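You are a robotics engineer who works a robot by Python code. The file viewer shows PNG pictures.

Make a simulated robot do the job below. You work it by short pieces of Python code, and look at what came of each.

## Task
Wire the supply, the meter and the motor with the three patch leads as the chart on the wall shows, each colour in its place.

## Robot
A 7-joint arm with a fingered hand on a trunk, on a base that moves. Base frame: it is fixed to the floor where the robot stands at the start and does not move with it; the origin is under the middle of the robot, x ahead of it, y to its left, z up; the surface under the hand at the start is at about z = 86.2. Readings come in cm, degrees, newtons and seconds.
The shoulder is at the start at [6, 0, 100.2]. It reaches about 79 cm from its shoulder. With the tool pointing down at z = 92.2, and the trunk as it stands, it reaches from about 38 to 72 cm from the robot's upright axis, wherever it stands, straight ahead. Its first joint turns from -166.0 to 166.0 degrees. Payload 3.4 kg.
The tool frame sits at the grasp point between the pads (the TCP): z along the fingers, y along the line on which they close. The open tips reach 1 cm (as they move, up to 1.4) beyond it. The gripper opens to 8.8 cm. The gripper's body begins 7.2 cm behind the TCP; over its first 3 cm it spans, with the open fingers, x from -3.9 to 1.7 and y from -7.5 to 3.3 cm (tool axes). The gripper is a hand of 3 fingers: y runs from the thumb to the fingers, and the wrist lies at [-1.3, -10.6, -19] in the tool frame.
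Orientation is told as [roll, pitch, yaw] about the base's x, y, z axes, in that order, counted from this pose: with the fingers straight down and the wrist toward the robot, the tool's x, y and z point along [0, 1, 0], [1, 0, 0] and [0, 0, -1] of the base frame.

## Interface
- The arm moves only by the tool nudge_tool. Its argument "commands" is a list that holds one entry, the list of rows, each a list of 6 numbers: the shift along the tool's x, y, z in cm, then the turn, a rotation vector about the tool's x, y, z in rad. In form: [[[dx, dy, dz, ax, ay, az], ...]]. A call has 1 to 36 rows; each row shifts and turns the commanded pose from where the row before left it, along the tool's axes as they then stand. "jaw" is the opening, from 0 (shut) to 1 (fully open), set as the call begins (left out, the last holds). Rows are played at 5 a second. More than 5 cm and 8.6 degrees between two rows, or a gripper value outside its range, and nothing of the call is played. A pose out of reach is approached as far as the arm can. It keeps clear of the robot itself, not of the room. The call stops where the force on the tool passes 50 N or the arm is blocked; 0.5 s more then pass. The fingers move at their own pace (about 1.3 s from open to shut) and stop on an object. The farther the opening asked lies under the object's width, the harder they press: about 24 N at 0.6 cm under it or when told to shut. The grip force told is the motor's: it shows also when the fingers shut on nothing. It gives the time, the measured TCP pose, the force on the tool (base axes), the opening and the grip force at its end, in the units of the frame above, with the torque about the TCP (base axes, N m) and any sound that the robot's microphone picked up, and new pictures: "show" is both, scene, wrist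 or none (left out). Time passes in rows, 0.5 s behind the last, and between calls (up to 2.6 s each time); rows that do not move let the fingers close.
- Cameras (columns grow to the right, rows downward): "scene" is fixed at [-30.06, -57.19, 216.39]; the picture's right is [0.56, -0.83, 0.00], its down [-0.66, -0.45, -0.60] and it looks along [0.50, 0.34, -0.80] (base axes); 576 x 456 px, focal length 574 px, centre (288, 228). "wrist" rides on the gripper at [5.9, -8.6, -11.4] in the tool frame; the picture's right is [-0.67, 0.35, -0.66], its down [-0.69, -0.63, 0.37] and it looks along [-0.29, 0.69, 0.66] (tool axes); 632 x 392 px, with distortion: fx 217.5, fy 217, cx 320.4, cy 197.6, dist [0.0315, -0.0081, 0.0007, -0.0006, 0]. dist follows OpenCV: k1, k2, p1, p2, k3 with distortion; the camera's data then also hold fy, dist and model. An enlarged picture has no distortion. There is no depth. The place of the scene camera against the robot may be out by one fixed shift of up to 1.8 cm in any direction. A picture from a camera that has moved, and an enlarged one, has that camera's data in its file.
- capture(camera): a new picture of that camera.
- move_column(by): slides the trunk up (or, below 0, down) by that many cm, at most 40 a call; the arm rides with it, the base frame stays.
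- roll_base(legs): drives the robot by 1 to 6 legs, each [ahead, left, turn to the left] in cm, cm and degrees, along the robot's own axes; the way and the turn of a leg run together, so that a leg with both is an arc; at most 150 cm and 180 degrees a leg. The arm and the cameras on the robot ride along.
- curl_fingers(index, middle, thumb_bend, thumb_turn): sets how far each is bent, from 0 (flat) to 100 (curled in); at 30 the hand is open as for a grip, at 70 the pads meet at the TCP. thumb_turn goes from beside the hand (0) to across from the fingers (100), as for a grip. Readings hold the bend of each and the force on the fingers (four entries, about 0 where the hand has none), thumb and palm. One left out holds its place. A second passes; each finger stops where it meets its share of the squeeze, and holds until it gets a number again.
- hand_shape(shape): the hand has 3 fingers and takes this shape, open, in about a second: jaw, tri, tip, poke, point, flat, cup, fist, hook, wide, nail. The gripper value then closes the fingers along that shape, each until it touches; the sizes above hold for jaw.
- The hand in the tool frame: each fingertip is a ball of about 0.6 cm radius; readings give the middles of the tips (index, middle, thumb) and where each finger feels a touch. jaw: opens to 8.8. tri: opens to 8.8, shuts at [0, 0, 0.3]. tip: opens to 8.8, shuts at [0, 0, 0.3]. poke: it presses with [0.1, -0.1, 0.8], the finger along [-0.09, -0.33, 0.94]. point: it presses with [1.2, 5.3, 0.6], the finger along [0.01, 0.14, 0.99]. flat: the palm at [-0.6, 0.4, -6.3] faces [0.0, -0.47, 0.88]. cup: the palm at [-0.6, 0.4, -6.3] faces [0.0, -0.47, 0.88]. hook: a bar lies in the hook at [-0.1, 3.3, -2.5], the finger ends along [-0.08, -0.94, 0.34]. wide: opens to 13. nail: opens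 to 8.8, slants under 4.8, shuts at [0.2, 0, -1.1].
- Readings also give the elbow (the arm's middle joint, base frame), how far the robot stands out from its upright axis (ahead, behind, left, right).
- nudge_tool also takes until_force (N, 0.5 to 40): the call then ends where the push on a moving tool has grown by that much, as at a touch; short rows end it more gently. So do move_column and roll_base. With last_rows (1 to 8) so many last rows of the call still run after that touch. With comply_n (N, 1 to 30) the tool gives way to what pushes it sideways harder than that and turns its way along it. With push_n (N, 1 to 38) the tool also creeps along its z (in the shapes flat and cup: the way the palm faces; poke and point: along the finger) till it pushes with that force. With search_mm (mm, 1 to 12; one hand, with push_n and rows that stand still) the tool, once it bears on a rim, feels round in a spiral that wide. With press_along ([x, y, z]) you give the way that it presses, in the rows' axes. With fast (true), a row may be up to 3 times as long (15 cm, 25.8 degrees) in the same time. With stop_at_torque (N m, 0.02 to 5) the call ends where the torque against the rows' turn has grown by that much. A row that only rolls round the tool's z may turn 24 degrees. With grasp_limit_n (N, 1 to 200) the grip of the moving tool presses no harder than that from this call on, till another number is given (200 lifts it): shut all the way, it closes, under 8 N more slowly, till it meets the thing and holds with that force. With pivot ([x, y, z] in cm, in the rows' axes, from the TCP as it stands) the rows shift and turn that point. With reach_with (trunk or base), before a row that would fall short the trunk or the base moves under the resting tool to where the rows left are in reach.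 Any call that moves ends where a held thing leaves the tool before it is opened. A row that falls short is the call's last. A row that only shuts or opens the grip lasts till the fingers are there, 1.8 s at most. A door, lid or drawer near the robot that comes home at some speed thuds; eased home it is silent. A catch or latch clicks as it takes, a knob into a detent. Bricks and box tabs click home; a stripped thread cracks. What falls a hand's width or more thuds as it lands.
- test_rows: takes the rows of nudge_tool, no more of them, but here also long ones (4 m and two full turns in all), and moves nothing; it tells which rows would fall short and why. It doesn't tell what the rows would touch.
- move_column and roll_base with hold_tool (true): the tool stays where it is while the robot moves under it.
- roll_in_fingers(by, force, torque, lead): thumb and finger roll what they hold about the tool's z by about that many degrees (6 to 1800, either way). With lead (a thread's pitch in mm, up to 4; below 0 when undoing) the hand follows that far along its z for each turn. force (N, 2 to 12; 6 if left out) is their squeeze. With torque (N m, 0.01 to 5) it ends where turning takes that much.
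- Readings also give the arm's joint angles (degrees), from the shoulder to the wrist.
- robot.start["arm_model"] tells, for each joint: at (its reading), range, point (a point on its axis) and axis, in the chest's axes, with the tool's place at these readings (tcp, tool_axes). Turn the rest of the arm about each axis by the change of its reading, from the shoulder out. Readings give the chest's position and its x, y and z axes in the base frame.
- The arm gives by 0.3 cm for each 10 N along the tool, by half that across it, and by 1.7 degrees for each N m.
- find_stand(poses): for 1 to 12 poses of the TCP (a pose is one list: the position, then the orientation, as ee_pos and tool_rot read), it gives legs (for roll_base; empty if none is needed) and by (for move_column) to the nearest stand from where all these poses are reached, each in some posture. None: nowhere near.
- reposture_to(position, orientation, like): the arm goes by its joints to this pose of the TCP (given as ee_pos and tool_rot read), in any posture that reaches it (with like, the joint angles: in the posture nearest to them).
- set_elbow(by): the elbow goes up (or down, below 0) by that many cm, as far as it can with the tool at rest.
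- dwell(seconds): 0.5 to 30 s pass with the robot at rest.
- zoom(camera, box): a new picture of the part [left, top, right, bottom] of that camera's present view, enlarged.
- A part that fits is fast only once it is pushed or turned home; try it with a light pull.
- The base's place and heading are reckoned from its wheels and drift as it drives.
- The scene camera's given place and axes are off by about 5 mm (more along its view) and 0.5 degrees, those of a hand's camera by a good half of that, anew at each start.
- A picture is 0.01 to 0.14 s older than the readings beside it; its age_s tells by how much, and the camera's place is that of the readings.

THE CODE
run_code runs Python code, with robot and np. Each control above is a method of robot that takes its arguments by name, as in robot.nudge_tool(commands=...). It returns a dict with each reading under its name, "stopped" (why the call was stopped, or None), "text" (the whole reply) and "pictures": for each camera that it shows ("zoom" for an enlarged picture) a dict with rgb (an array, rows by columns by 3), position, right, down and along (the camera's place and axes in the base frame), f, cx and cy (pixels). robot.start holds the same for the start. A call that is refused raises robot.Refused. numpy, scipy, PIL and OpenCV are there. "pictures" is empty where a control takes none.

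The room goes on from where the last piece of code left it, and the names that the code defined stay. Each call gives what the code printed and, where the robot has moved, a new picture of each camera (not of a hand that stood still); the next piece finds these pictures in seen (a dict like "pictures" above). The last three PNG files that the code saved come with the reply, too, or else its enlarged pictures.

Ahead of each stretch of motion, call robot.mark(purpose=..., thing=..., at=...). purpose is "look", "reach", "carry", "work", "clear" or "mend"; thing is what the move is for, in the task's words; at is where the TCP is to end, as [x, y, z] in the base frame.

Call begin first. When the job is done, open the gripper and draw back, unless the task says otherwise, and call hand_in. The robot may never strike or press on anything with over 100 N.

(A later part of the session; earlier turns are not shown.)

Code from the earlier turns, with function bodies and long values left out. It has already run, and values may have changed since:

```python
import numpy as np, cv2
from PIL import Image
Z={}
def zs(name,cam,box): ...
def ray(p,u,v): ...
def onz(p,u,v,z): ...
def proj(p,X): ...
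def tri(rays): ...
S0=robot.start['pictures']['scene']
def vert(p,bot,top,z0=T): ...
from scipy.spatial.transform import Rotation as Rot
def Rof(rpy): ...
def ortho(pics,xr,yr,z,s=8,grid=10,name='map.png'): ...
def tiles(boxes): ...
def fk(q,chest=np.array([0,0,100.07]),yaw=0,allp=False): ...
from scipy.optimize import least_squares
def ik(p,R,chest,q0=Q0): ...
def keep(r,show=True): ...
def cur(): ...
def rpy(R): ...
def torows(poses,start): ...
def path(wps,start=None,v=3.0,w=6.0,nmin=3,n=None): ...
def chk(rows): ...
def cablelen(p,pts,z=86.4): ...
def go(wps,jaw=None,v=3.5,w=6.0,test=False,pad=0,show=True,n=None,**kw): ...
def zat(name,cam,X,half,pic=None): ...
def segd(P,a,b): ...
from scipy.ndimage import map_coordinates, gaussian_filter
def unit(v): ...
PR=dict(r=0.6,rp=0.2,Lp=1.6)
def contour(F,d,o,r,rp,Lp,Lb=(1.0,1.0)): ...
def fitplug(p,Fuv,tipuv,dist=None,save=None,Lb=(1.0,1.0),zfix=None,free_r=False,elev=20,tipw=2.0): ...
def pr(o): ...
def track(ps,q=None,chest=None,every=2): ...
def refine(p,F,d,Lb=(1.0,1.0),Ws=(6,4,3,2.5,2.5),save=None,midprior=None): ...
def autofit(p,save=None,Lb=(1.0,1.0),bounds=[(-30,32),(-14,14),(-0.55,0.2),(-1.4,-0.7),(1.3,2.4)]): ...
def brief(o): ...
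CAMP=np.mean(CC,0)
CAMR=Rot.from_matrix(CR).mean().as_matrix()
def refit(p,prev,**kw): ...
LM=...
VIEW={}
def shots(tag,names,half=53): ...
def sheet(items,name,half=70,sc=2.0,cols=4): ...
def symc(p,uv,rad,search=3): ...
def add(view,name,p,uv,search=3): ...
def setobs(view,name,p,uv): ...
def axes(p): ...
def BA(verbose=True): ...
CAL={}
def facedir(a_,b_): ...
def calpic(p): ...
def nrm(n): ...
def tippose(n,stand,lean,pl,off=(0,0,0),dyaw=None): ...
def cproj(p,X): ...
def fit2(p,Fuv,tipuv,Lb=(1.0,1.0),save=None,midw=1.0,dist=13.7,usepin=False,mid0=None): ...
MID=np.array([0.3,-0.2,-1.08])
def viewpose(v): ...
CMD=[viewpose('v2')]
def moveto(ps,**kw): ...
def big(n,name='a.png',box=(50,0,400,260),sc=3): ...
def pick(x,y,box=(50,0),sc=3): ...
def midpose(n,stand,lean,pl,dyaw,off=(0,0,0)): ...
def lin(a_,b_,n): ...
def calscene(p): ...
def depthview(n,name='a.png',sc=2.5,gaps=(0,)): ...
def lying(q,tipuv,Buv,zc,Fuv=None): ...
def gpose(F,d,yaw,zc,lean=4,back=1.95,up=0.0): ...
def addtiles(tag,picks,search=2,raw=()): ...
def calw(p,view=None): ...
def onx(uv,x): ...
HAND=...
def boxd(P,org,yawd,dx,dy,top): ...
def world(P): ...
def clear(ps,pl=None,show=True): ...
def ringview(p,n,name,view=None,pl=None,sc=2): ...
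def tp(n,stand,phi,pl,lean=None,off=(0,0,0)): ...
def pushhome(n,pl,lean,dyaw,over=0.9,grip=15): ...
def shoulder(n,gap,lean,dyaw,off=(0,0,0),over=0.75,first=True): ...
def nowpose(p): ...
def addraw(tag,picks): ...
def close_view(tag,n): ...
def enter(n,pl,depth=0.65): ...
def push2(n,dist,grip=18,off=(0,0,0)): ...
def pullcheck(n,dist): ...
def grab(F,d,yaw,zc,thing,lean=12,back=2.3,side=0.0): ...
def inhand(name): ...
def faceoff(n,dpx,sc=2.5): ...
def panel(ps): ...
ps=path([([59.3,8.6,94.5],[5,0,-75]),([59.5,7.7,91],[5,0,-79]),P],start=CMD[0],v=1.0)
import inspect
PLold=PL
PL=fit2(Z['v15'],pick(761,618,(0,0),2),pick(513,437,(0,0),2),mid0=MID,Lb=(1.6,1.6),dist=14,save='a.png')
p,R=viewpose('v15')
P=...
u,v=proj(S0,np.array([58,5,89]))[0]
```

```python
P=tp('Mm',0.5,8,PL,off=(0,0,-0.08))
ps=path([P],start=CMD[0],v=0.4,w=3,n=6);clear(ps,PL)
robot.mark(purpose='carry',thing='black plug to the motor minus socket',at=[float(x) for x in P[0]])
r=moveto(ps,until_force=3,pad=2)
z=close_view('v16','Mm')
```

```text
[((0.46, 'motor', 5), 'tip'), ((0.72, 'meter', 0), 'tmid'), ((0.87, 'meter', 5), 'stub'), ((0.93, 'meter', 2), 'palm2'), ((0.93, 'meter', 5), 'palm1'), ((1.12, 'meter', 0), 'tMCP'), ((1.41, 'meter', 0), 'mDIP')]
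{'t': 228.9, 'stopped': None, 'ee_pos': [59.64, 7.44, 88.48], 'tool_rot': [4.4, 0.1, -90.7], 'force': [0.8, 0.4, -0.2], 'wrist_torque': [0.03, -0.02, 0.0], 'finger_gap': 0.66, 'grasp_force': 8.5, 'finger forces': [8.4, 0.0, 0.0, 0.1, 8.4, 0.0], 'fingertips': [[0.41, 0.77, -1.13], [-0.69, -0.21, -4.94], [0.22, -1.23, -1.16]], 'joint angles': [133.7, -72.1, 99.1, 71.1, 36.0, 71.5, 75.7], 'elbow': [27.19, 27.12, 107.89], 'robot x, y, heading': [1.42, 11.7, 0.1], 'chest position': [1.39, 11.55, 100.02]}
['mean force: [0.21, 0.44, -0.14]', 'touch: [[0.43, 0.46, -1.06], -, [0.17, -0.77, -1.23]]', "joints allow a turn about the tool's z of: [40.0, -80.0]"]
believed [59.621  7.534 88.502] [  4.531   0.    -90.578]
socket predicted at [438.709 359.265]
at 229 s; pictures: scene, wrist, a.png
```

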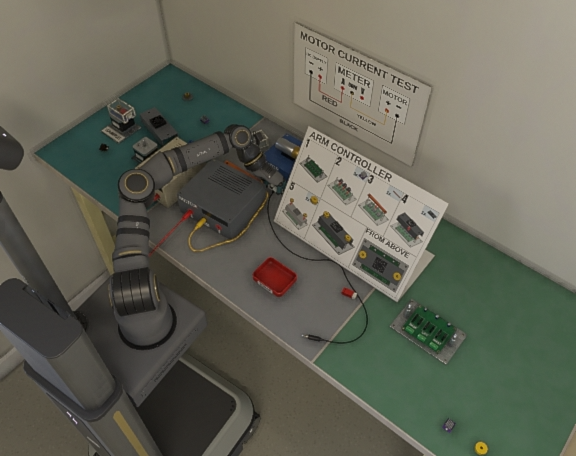

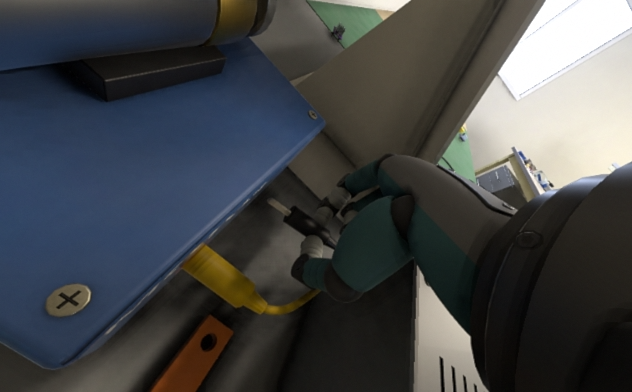

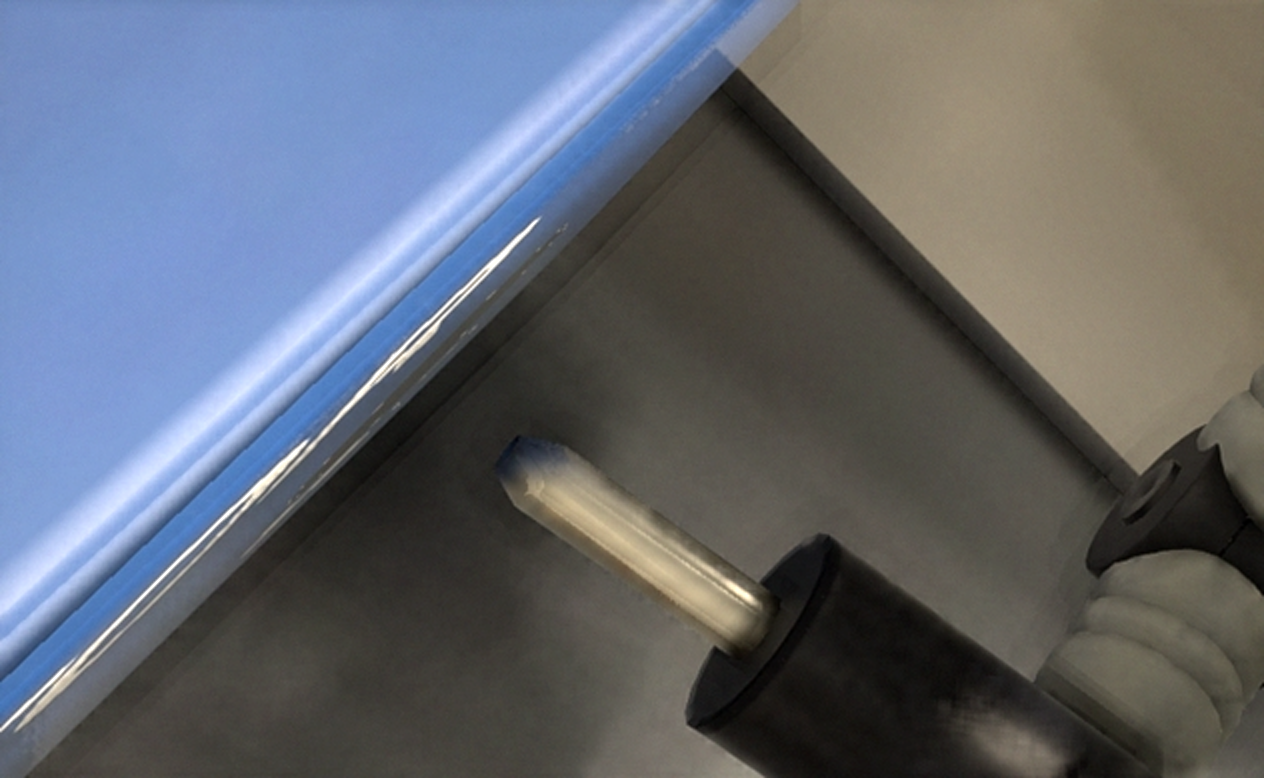

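```python
z=Z['v16']
PL2=fit2(z,pick(760,630,(0,0),2),pick(506,455,(0,0),2),mid0=MID,Lb=(1.6,1.6),dist=14,save='b.png');brief(PL2)
big('v16','a.png',box=(100,90,320,300),sc=5)
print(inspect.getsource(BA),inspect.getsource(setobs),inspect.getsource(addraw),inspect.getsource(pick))
```

```text
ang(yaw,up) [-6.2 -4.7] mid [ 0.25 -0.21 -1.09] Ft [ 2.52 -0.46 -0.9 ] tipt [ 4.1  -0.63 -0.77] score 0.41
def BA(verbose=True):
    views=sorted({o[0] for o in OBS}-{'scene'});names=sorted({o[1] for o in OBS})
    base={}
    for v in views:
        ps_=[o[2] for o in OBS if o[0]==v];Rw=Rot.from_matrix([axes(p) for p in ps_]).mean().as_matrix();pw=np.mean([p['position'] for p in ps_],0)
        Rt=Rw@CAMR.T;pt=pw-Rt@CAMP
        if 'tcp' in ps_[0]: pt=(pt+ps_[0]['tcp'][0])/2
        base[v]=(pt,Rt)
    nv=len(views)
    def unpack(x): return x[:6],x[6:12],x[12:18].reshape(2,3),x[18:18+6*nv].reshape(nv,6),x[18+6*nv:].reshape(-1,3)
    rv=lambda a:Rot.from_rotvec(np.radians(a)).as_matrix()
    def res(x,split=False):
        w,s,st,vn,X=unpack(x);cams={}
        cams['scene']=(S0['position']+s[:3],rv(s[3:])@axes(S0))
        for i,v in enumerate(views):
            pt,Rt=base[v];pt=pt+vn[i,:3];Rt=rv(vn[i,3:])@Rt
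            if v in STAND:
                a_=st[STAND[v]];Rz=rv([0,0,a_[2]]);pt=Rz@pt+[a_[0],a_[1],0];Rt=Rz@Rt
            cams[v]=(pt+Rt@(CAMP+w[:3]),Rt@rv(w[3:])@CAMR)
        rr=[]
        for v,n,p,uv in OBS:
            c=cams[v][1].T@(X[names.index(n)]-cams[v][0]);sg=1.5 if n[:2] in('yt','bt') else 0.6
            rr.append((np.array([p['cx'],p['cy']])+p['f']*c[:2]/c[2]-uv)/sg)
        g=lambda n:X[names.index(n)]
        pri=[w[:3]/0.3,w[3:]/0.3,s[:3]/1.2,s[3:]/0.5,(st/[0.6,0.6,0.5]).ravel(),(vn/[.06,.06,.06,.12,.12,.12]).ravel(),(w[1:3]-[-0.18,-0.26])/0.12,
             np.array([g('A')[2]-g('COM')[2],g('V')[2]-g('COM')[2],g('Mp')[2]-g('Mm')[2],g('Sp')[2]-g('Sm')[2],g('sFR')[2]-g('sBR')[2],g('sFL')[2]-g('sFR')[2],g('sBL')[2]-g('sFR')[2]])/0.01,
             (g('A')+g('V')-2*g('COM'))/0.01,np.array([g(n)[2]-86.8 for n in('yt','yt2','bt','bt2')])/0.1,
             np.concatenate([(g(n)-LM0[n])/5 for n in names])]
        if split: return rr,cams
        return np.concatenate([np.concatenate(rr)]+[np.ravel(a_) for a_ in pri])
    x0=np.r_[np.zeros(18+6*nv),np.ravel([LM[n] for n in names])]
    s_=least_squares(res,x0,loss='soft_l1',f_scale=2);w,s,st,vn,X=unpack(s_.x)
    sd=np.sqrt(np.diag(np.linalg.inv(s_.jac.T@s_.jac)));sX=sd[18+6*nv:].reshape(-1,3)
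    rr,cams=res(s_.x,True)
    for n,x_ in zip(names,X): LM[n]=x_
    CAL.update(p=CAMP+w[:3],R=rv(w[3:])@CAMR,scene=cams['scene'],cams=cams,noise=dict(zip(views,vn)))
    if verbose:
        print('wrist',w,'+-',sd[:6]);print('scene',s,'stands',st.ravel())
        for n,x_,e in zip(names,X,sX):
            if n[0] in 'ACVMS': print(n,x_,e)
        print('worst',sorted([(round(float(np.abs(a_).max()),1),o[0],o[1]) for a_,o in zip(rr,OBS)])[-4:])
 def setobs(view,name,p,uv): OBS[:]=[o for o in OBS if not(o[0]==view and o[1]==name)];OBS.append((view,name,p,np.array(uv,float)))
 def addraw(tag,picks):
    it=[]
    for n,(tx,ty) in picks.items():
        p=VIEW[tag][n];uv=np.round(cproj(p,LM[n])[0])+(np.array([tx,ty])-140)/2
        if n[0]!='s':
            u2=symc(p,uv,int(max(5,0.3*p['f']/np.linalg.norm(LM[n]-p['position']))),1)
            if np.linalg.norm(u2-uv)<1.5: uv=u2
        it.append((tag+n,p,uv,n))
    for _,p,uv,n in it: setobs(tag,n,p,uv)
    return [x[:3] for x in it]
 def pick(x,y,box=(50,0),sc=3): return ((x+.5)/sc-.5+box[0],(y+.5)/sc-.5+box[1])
at 229 s; pictures: b.png, a.png
```

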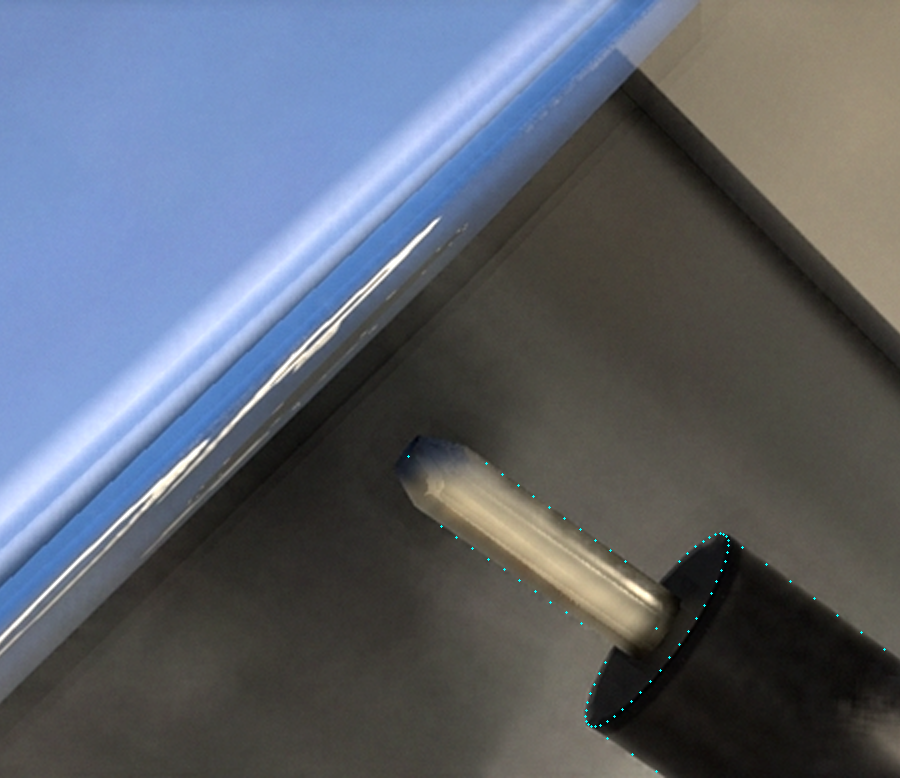

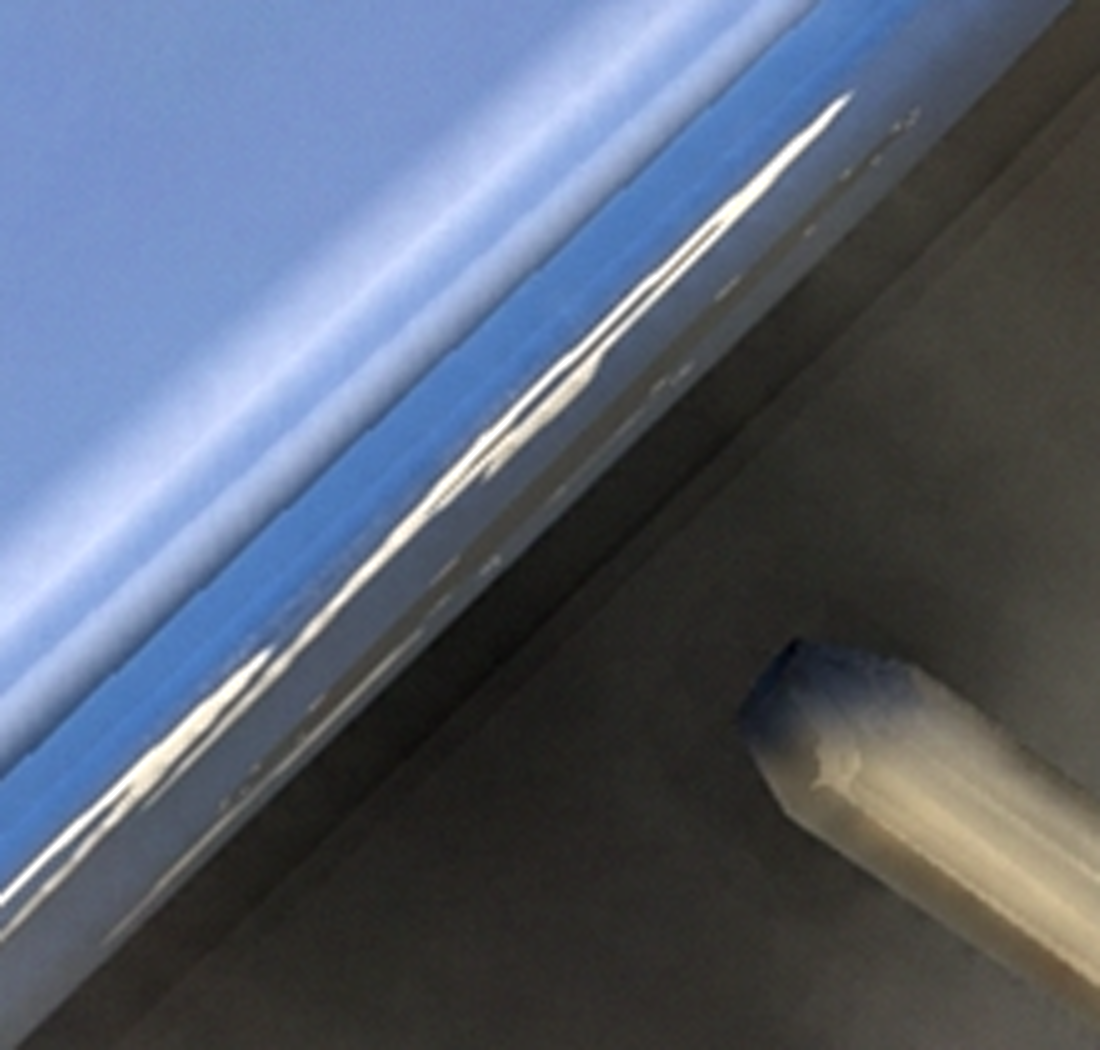

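```python
setobs('v16','Mm',Z['v16'],pick(570,459,(100,90),5));BA(False);PL=PL2
p,R=viewpose('v16');print(LM['Mm'],p,rpy(R),cur()[0],rpy(cur()[1]))
e=p+R@PL['tipt']-LM['Mm'];n_=nrm('Mm');e2=np.cross([0,0,1.],n_);print('tip along,left,up',e@n_,e@e2,e[2],'dir',np.degrees(np.arctan2((R@PL['dt'])[1],(R@PL['dt'])[0])),R@PL['dt'])
pc,Rc=cur();e=pc+Rc@PL['tipt']-LM['Mm'];print('by reading',e@n_,e@e2,e[2])
for st,phi in ((0.25,7),(0,6),(-0.3,4),(-0.65,2),(-1.6,2)):
    P=tp('Mm',st,phi,PL,off=(0,0,-0.08));print(st,phi,P[0].round(2),rpy(P[1]).round(1),end=' ');clear([P],PL)
```

```text
[64.212  7.974 89.702] [59.555  7.475 88.507] [  4.382   0.152 -90.757] [59.64  7.44 88.48] [  4.4   0.1 -90.7]
tip along,left,up -0.6217970349678948 0.033094845762105696 -0.11446537060652417 dir 5.4557073058790415 [ 0.995  0.095 -0.006]
by reading -0.536269080294935 0.00892138865386567 -0.14066379164550824
0.25 7 [59.91  7.59 88.52] [  4.7   0.  -93.2] [((0.21, 'motor', 0), 'tip'), ((0.79, 'meter', 0), 'stub'), ((1.01, 'meter', 0), 'palm1'), ((1.08, 'meter', 0), 'palm2'), ((1.65, 'meter', 0), 'relief'), ((1.76, 'meter', 0), 'mDIP'), ((1.8, 'meter', 0), 'tmid')]
0 6 [60.15  7.64 88.52] [  4.7   0.  -94.2] [((-0.04, 'motor', 0), 'tip'), ((0.79, 'meter', 0), 'stub'), ((1.13, 'meter', 0), 'palm1'), ((1.2, 'meter', 0), 'palm2'), ((1.84, 'meter', 0), 'relief'), ((1.96, 'meter', 0), 'mDIP'), ((2.02, 'poster', 0), 'mMCP')]
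-0.3 4 [60.44  7.76 88.52] [  4.7   0.  -96.2] [((-0.34, 'motor', 0), 'tip'), ((0.83, 'meter', 0), 'stub'), ((1.29, 'meter', 0), 'palm1'), ((1.39, 'meter', 0), 'palm2'), ((2.07, 'meter', 0), 'relief'), ((2.19, 'cyl', 0), 'cam'), ((2.21, 'meter', 0), 'mDIP')]
-0.65 2 [60.79  7.88 88.52] [  4.7   0.  -98.2] [((-0.69, 'motor', 0), 'tip'), ((1.05, 'meter', 0), 'stub'), ((1.53, 'meter', 0), 'palm1'), ((1.65, 'meter', 0), 'palm2'), ((1.78, 'cyl', 0), 'cam'), ((2.22, 'motor', 0), 'tIP'), ((2.22, 'motor', 0), 'tmid')]
-1.6 2 [61.73  7.81 88.52] [  4.7   0.  -98.2] [((-1.64, 'motor', 0), 'tip'), ((1.27, 'motor', 0), 'tIP'), ((1.29, 'cyl', 0), 'cam'), ((1.32, 'motor', 0), 'tmid'), ((1.34, 'motor', 0), 'tMCP'), ((1.35, 'motor', 0), 'iPIP'), ((1.37, 'motor', 0), 'iprox')]
at 229 s; pictures: none, as the robot has not moved
```

```python
CMD[0]=((p+pc)/2,R)
ss=np.linspace(0.58,-0.65,10)[1:];ph=np.interp(-ss,[-0.58,0,0.65],[9.4,7,2.5])
ps=[tp('Mm',s,f_,PL,off=(0,-0.02,-0.11)) for s,f_ in zip(ss,ph)]
robot.mark(purpose='work',thing='black plug into motor minus socket',at=[float(x) for x in tp('Mm',-1.6,2,PL)[0]])
r=moveto(ps,until_force=3)
pc,Rc=cur();e=pc+Rc@PL['tipt']-LM['Mm'];print('by reading',e@n_,e@e2,e[2])
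z=close_view('v17','Mm')
```

```text
{'t': 230.9, 'stopped': "stopped in row 8: the force on the tool changed by as much as was asked; the commanded pose now lies on the row's line, as far along as the tool got", 'ee_pos': [60.12, 7.55, 88.57], 'tool_rot': [4.6, -0.1, -95.3], 'force': [-1.7, 0.8, 0.2], 'wrist_torque': [-0.02, -0.05, 0.02], 'finger_gap': 0.66, 'grasp_force': 9.2, 'finger forces': [8.5, 0.0, 0.0, 0.0, 8.3, 0.0], 'fingertips': [[0.41, 0.77, -1.13], [-0.69, -0.21, -4.94], [0.15, -1.29, -1.24]], 'joint angles': [137.2, -72.9, 100.8, 64.9, 34.2, 75.8, 82.0], 'elbow': [28.07, 25.73, 107.2], 'robot x, y, heading': [1.42, 11.7, 0.1], 'chest position': [1.6, 11.5, 100.14]}
['touch: [[0.4, 0.38, -1.12], -, [0.2, -0.73, -1.22]]', "joints allow a turn about the tool's z of: [30.0, -80.0]", "stopped in row 8: the force on the tool changed by as much as was asked; the commanded pose now lies on the row's line, as far along as the tool got"]
believed [60.12  7.55 88.57] [  4.6  -0.1 -95.3]
by reading -0.012617321701749546 -0.16651302531727155 -0.03880874192087447
socket predicted at [545.171 442.63 ]
at 231 s; pictures: scene, wrist, a.png
```

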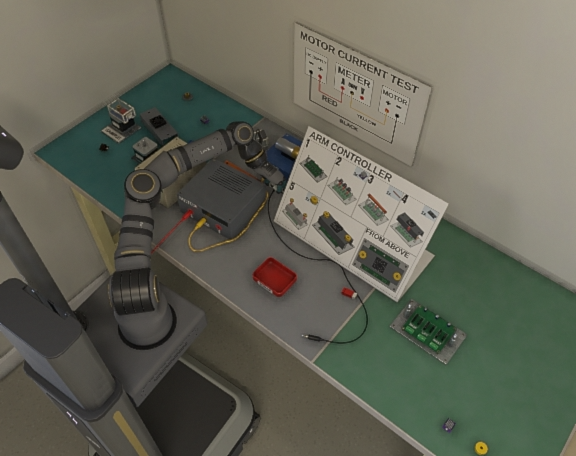

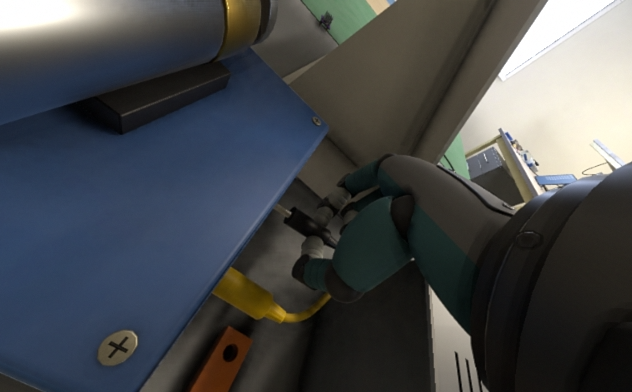

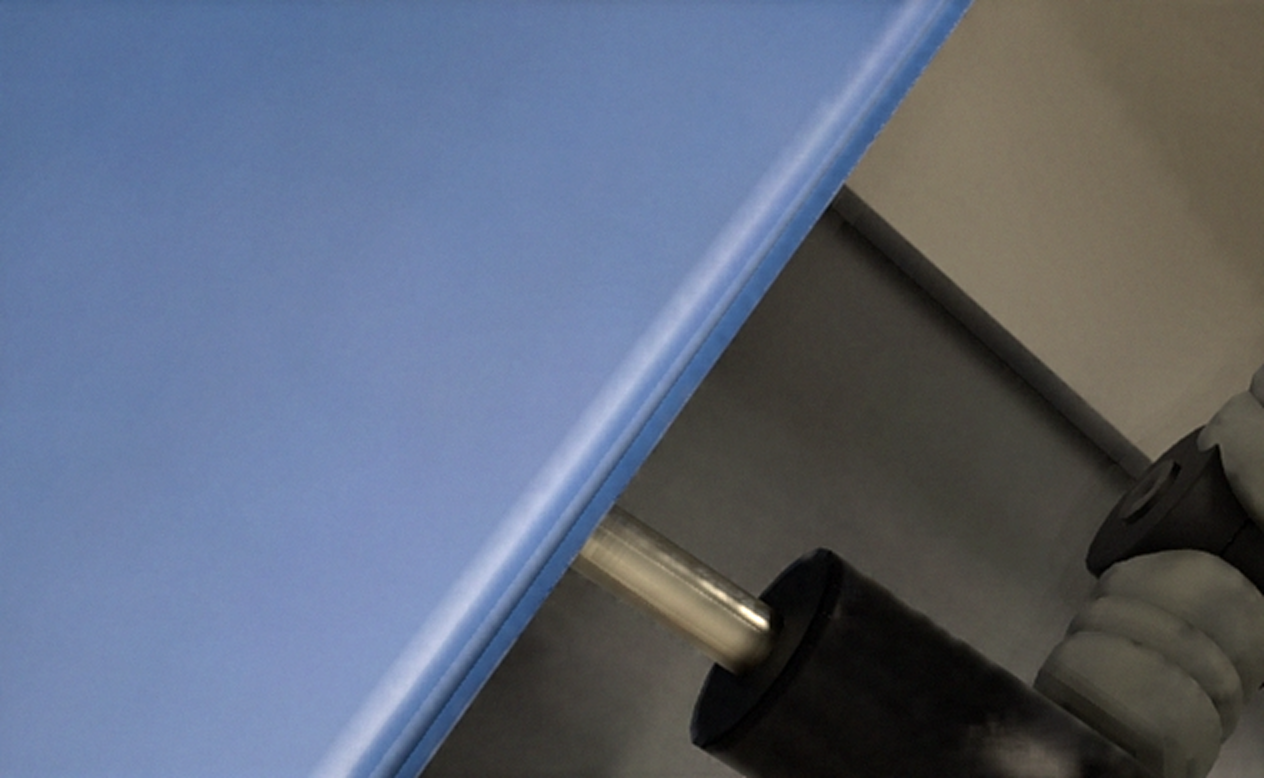

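```python
from collections import Counter
src=inspect.getsource(fit2).replace("def fit2(","def fit3(").replace("(proj(p,F+PR['Lp']*d)[0]-tipuv)/0.7","(proj(p,F+PR['Lp']*d)[0]-tipuv)/8").replace("if not usepin: wt[K==3]=0","wt[(K==3)&(((Pm-F)@d)>vis)]=0").replace("mid0=None)","mid0=None,vis=0.8)")
exec(src)
z=Z['v17'];PL3=fit3(z,pick(766,645,(0,0),2),pick(508,482,(0,0),2),mid0=MID,Lb=(1.6,1.6),dist=14,save='b.png');brief(PL3);brief(PL)
print('tip px',(proj(calpic(z),PL3['tipt'])[0]+.5)*2)
def rel(p,R,pl,n):
    e=p+R@pl['tipt']-LM[n];n_=nrm(n);e2=np.cross([0,0,1.],n_);d=R@pl['dt'];return np.round([e@n_,e@e2,e[2],np.degrees(np.arcsin(d@e2)),np.degrees(np.arcsin(d[2]))],2)
print('reading',rel(*cur(),PL3,'Mm'))
Rt=axes(z)@CAMR.T;print('picture',rel(z['position']-Rt@CAMP,Rt,PL3,'Mm'))
print('now',rel(*nowpose(z),PL3,'Mm'))
w=robot.capture(camera='wrist')['pictures']['wrist'];Rt=axes(w)@CAMR.T;print('picture2',rel(w['position']-Rt@CAMP,Rt,PL3,'Mm'))
print('view dir base',unit(LM['Mm']-calw(z)['position']))
```

```text
ang(yaw,up) [-8.  -4.3] mid [ 0.25 -0.21 -1.1 ] Ft [ 2.46 -0.52 -0.93] tipt [ 4.04 -0.74 -0.81] score 0.62
ang(yaw,up) [-6.2 -4.7] mid [ 0.25 -0.21 -1.09] Ft [ 2.52 -0.46 -0.9 ] tipt [ 4.1  -0.63 -0.77] score 0.41
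tip px [507.726 479.02 ]
reading [-0.07 -0.06 -0.    6.66  0.24]
picture [ 0.03  0.2  -0.17  6.56  0.22]
now [-0.02  0.07 -0.08  6.56  0.22]
picture2 [ 0.03  0.2  -0.17  6.56  0.22]
view dir base [-0.114 -0.582 -0.805]
at 231 s; pictures: b.png
```

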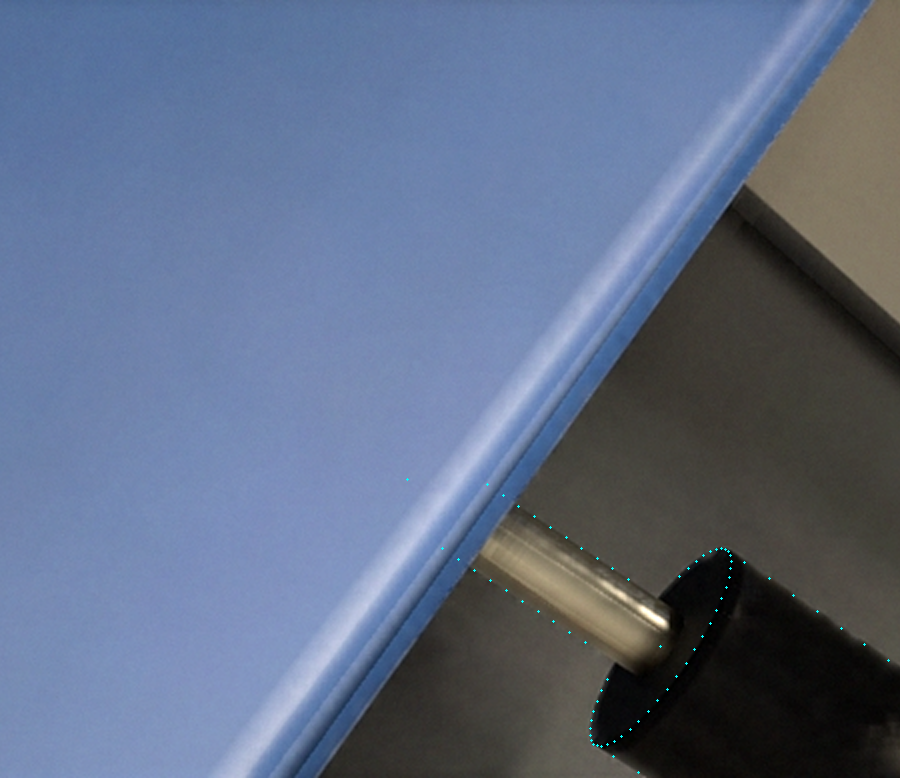

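```python
print(list(Z.keys()));print({k:list(v.keys()) for k,v in VIEW.items()});print(PR,MID)
W17=robot.capture(camera='wrist')['pictures']['wrist'];W17['tcp']=cur()
Image.fromarray(cv2.resize(np.clip(W17['rgb']*1.5,0,255).astype(np.uint8),None,fx=2,fy=2,interpolation=cv2.INTER_CUBIC)).save('a.png')
z=zs('y17','wrist',[190,245,320,345]);z['tcp']=cur();big('y17','b.png',box=(0,0,632,632),sc=2)
u,v=proj(S0,np.array([61,8,89.7]))[0];zs('sv2','scene',[int(u)-24,int(v)-19,int(u)+24,int(v)+19]);big('sv2','c.png',box=(0,0,576,456),sc=2)
print((proj(calscene(Z['sv2']),np.array([LM['Mm'],LM['Mm']-1.6*n_,LM['Mm']-4.6*n_,LM['Mm']-5.7*n_]))+.5)*2)
```

```text
['blk', 'yel', 'wr', 'red', 'ins', 'sup', 'met', 'mot', 'post', 'wr2', 'hand', 'w3', 's3', 'plat', 'leg', 'sup1', 'met1', 'mot1', 'w_y', 'w_p', 'hand2', 'y1a', 'y1s', 'y1b', 'y1c', 'y1d', 'y1e', 'y1es', 'y1f', 'y1g', 'y1h', 'y1i', 'y1j', 'y1k', 'y1l', 'y1ls', 'y1m', 'y1n', 'y1o', 'y1p', 'y1ps', 'hang', 'y1q', 'y1r', 'y1ss', 'y1t', 'c1', 'ytop', 'v1A', 'v1COM', 'v1V', 'v1Mp', 'v1Mm', 'v1Sm', 'v1sFR', 'v1sBR', 'y1u', 'v2A', 'v2COM', 'v2V', 'v2sFR', 's', 'y1v', 'y1w', 'dv', 'y2s', 'y2a', 'v3Mp', 'v3Mm', 'v3sBR', 'v3sFR', 'y2b', 'v4Mp', 'v4Mm', 'v4sBR', 'v4sFR', 'y2c', 'y2d', 's2', 'y2e', 'y2f', 'y2g', 'y2h', 'v5Mp', 'v5Mm', 'v5sBR', 'y2i', 'v6Mp', 'v6Mm', 'chk1', 'chk2', 'y2j', 'y2k', 'red2', 'r1a', 'r1b', 'r1c', 'v7A', 'v7COM', 'v7V', 'v7sFL', 'v8', 'v9', 'v10', 'r2a', 'r2b', 'r2c', 'r2d', 'v11Sp', 'v11Sm', 'v11sFL', 'v11V', 'v11sFR', 'v12', 'v13', 's3b', 'b1a', 'b1b', 'b1c', 'v14Mm', 'v14Mp', 'v14sBR', 'con', 'v15', 'sv1', 'v16', 'v17']
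{'v1': ['A', 'COM', 'V', 'Mp', 'Mm', 'Sm', 'sFR', 'sBR'], 'v2': ['A', 'COM', 'V', 'sFR'], 'v3': ['Mp', 'Mm', 'sBR', 'sFR'], 'v4': ['Mp', 'Mm', 'sBR', 'sFR'], 'v5': ['Mp', 'Mm', 'sBR'], 'v6': ['Mp', 'Mm'], 'v7': ['A', 'COM', 'V', 'sFL'], 'v8': ['A'], 'v9': ['A'], 'v11': ['Sp', 'Sm', 'sFL', 'V', 'sFR'], 'v12': ['Sp'], 'v13': ['Sp'], 'v14': ['Mm', 'Mp', 'sBR'], 'v15': ['Mm'], 'v16': ['Mm'], 'v17': ['Mm']}
{'r': 0.62, 'rp': 0.2, 'Lp': 1.6} [ 0.3  -0.2  -1.08]
[[726.322 333.471]
 [646.058 409.315]
 [493.608 553.368]
 [437.061 606.802]]
at 231 s; pictures: a.png, b.png, c.png
```

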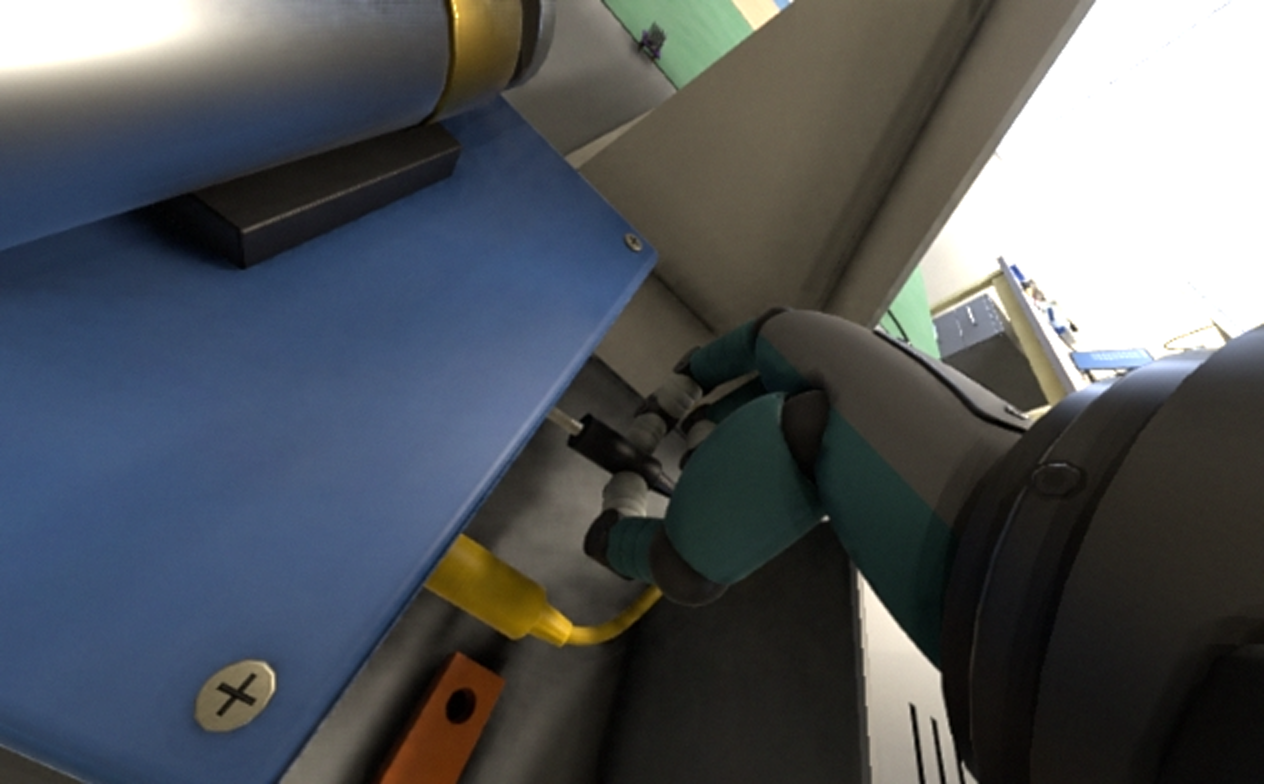

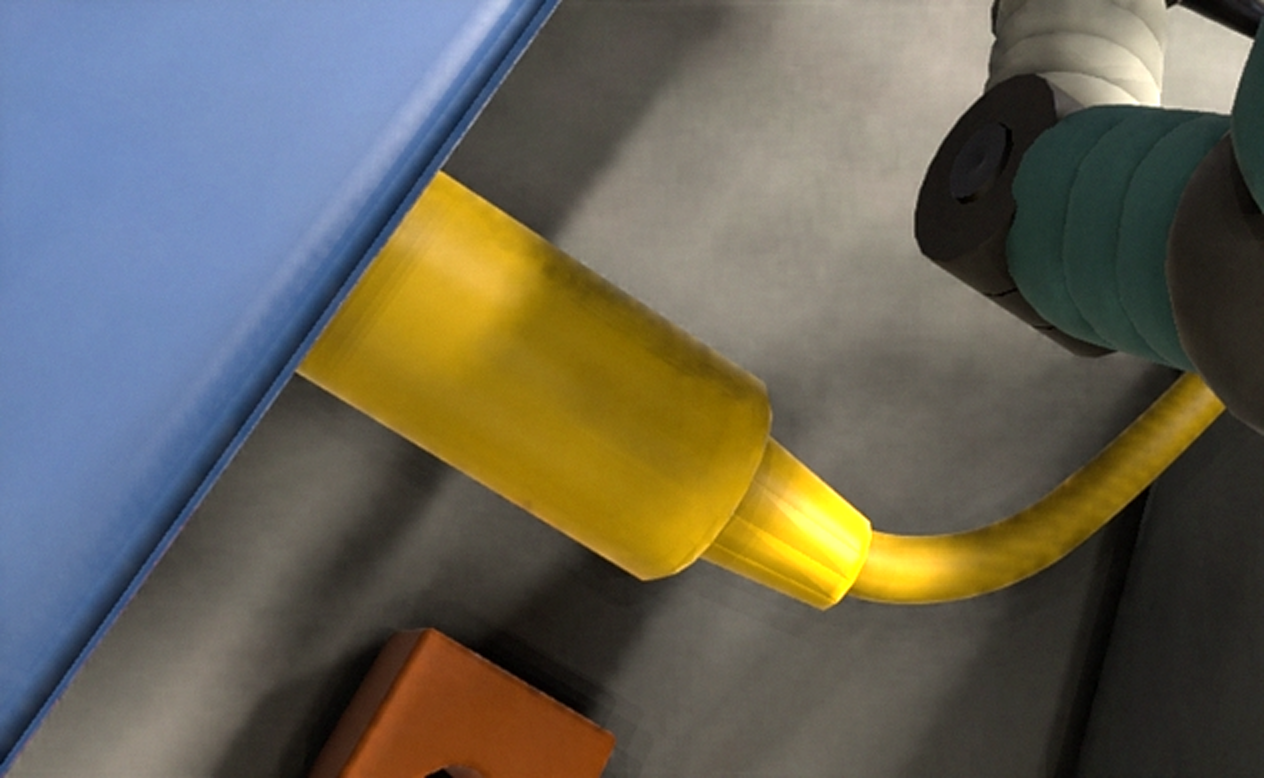

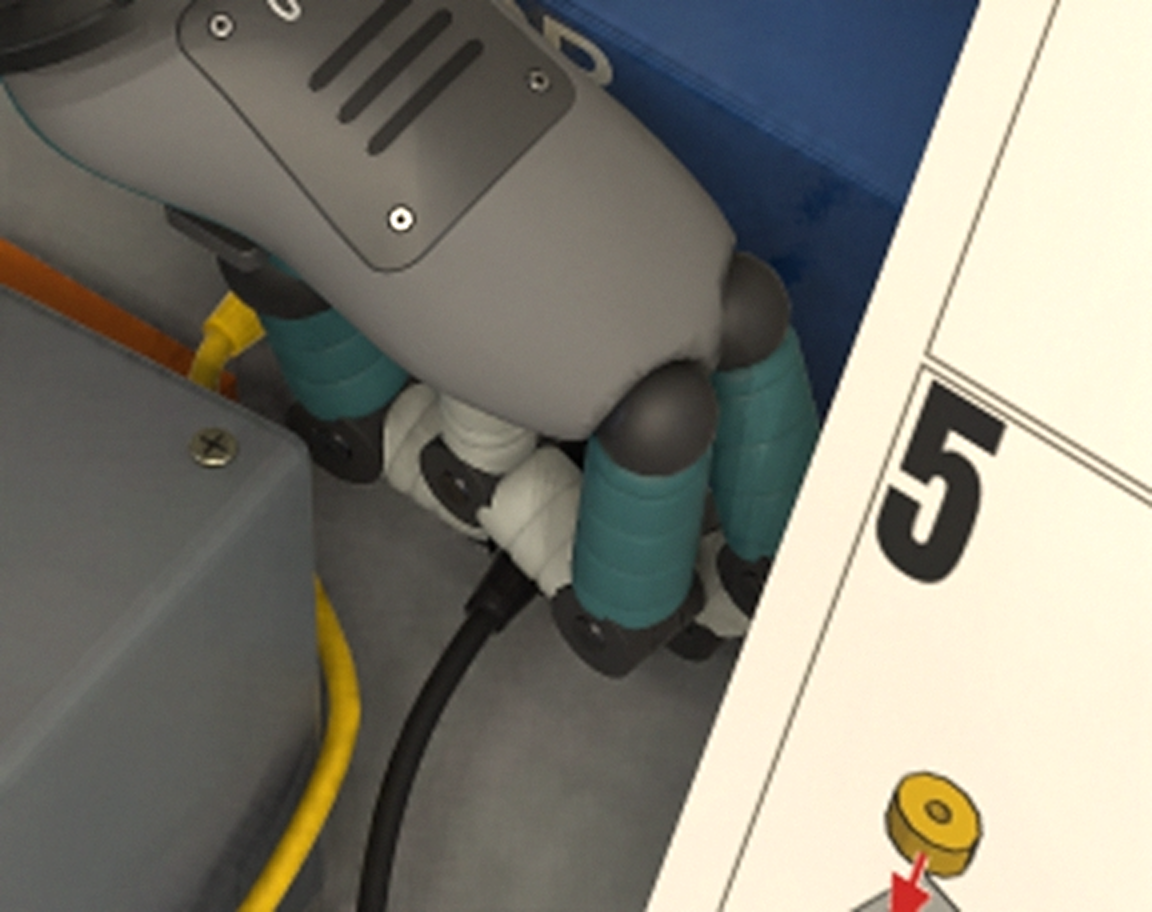

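```python
def posed(pic,pt,Rt):
    q=dict(pic);M=Rt@CAL['R'];q.update(position=pt+Rt@CAL['p'],right=M[:,0],down=M[:,1],along=M[:,2]);return q
p16,R16=viewpose('v16');q16=posed(W17,p16,R16)
scr=[onz(q16,68,299,93.75),onz(q16,313,114,93.75)];print(scr,np.linalg.norm(scr[0]-scr[1]))
obs17=[pick(235,695,(0,0),2),pick(633,242,(0,0),2)]
z16=posed(Z['v16'],p16,R16)
pe=[onz(z16,*pick(760,92,(0,0),2),86.5),onz(z16,*pick(1120,458,(0,0),2),86.5)];print(pe)
def lineres(q,A,B,uv):
    a,b=proj(q,np.array([A,B]));t=unit(b-a);return (np.array(uv)-a)@np.array([-t[1],t[0]])
def cylres(q,A,d,r,uv):
    o,dr=ray(q,*uv);m=unit(np.cross(dr,d));return abs((A-o)@m)-r
p0,R0=nowpose(Z['v17'])
ye=[pick(x,y,(0,0),2) for x,y in ((445,172),(760,381),(300,375),(635,576))]
def res(x,use=(1,1,1)):
    pt=p0+x[:3];Rt=Rot.from_rotvec(np.radians(x[3:6])).as_matrix()@R0
    rr=[x[:3]/0.08,x[3:6]/0.12]
    q=posed(W17,pt,Rt);rr.append(use[0]*np.ravel(proj(q,np.array(scr))-obs17)/1.0)
    q=posed(Z['v17'],pt,Rt);rr.append(use[1]*np.array([lineres(q,*pe,pick(860,197,(0,0),2)),lineres(q,*pe,pick(1140,451,(0,0),2))])/2)
    q=posed(Z['y17'],pt,Rt);rr.append(use[2]*np.array([cylres(q,LM['Mp'],nrm('Mp'),0.62,uv) for uv in ye])/0.04)
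    return np.concatenate(rr)
for use in ((1,0,0),(0,1,0),(0,0,1),(1,1,1)):
    s_=least_squares(res,np.zeros(6),args=(use,));x=s_.x;pt=p0+x[:3];Rt=Rot.from_rotvec(np.radians(x[3:6])).as_matrix()@R0
    print(use,x.round(2),rel(pt,Rt,PL3,'Mm'),res(x)[6:].round(1))
P17=(pt,Rt)
q=calscene(Z['sv2']);F=pt+Rt@PL3['Ft'];d=Rt@PL3['dt']
I=cv2.resize(np.clip(Z['sv2']['rgb']*2.5,0,255).astype(np.uint8)[120:360,60:320],None,fx=4,fy=4,interpolation=cv2.INTER_CUBIC)
for F_,d_ in ((F,d),(LM['Mp'],nrm('Mp'))):
    e1=unit(np.cross(d_,[0,0,1]));e3=np.cross(d_,e1)
    for s,r_ in ((3.0,0.4),(4.08,0.28)):
        for a_ in np.radians(np.arange(0,360,20)):
            u,v=proj(q,F_-s*d_+r_*(np.cos(a_)*e1+np.sin(a_)*e3))[0];cv2.circle(I,(int((u-60+.5)*4),int((v-120+.5)*4)),1,(0,255,255),-1)
Image.fromarray(I).save('a.png')
```

```text
[array([65.746, 15.938, 93.75 ]), array([64.898,  4.409, 93.75 ])] 11.560460682656528
[array([63.561,  1.621, 86.5  ]), array([59.557,  2.001, 86.5  ])]
(1, 0, 0) [ 0.02 -0.08  0.    0.02  0.   -0.02] [ 0.   -0.02 -0.08  6.55  0.22] [ 0.1 -0.2 -0.  -0.1 -1.4 -1.1  1.8  2.2 -1.8 -2.6]
(0, 1, 0) [-0.   -0.01  0.01 -0.    0.    0.  ] [-0.02  0.06 -0.07  6.57  0.22] [ 2.5 -4.9  0.  -0.7 -0.   0.1  0.2  0.5 -0.1 -0.9]
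(0, 0, 1) [ 0.    0.    0.   -0.   -0.   -0.01] [-0.02  0.07 -0.08  6.56  0.22] [ 3.2 -5.6  0.2 -1.   0.5  0.7 -0.2  0.1  0.3 -0.5]
(1, 1, 1) [ 0.01 -0.06 -0.04  0.03  0.   -0.07] [-0.01  0.01 -0.13  6.5   0.22] [ 0.7 -1.3  0.3 -0.9  0.2  0.4  1.   1.3 -1.  -1.8]
at 231 s; pictures: a.png
```

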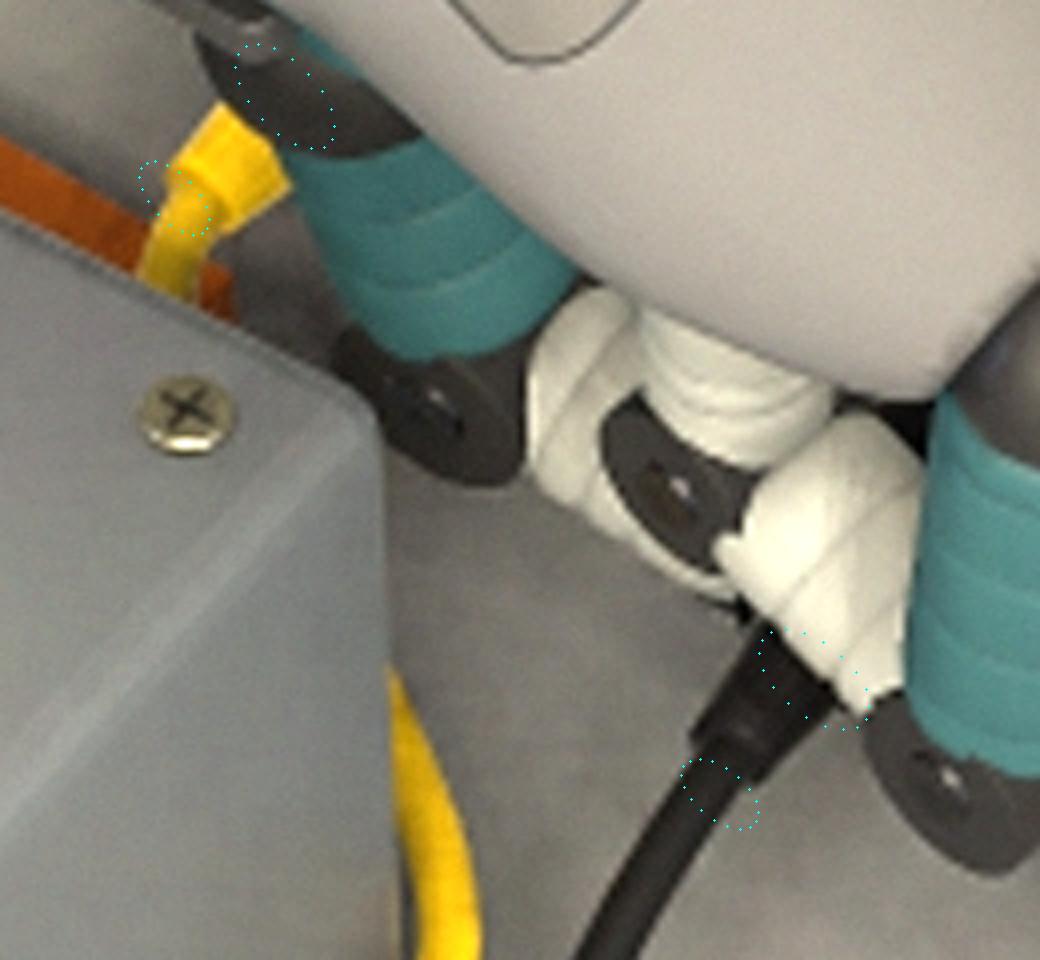

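```python
print('sBR pred',(proj(q,LM['sBR'])[0]-[60,120]+.5)*4-.5)
Jm=(proj(q,np.array([F-4*d+n_,F-4*d+e2,F-4*d+[0,0,1]]))-proj(q,F-4*d))*4;print(Jm)
def edgepts(pic,A,B,n=30,W=5,lin_=False):
    im=pic['rgb'].astype(float);im=(im/255)**2.2*255 if lin_ else im
    im=np.stack([gaussian_filter(im[...,c],0.7) for c in range(3)],-1)
    A=np.array(A,float);B=np.array(B,float);t=unit(B-A);nn=np.array([-t[1],t[0]]);ss=np.arange(-W,W+.01,0.05);out=[]
    for s in np.linspace(0,1,n):
        c=A+s*(B-A);Q=c+ss[:,None]*nn
        pr=np.mean([np.stack([map_coordinates(im[...,k],[Q[:,1]+j*t[1],Q[:,0]+j*t[0]],order=3) for k in range(3)],-1) for j in (-1.5,0,1.5)],0)
        g=np.linalg.norm(np.gradient(pr,axis=0),axis=1);k=g.argmax();out.append(c+ss[k]*nn)
    return np.array(out)
qy=posed(Z['y17'],*P17)
for lin_ in (False,True):
    E1=edgepts(Z['y17'],pick(455,180,(0,0),2),pick(740,368,(0,0),2),lin_=lin_,n=12);E2=edgepts(Z['y17'],pick(312,382,(0,0),2),pick(620,567,(0,0),2),lin_=lin_,n=12)
    r1=np.array([cylres(qy,LM['Mp'],nrm('Mp'),0,uv) for uv in E1]);r2=np.array([cylres(qy,LM['Mp'],nrm('Mp'),0,uv) for uv in E2]);print(r1.round(3),r2.round(3),(np.median(r1)+np.median(r2))/2)
print('dist',np.linalg.norm(qy['position']-LM['Mp']))
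z=zs('b17','wrist',[270,190,350,250]);z['tcp']=cur()
I=z['rgb'].astype(float);I=np.clip((I/255)**0.6*330,0,255).astype(np.uint8);Image.fromarray(cv2.resize(I,None,fx=2,fy=2,interpolation=cv2.INTER_CUBIC)).save('a.png');print(z['rgb'].shape,z['f'])
I=Z['v15']['rgb'][230:389,310:470].astype(float);I=np.clip((I/255)**0.6*330,0,255).astype(np.uint8);Image.fromarray(cv2.resize(I,None,fx=6,fy=6,interpolation=cv2.INTER_CUBIC)).save('b.png')
```

```text
sBR pred [180.547 412.275]
[[ 102.612  -97.357]
 [-126.988  -76.918]
 [  -2.63  -107.304]]
[0.654 0.656 0.658 0.66  0.657 0.66  0.661 0.663 0.666 0.665 0.652 0.659] [0.576 0.574 0.571 0.569 0.567 0.564 0.561 0.559 0.557 0.554 0.552 0.55 ] 0.6110969991282109
[0.652 0.655 0.656 0.659 0.66  0.661 0.663 0.665 0.667 0.667 0.654 0.66 ] [0.575 0.572 0.57  0.568 0.565 0.563 0.561 0.559 0.556 0.553 0.55  0.547] 0.6108022796620708
dist 11.236647442146774
(389, 632, 3) 1411.3
at 231 s; pictures: a.png, b.png
```

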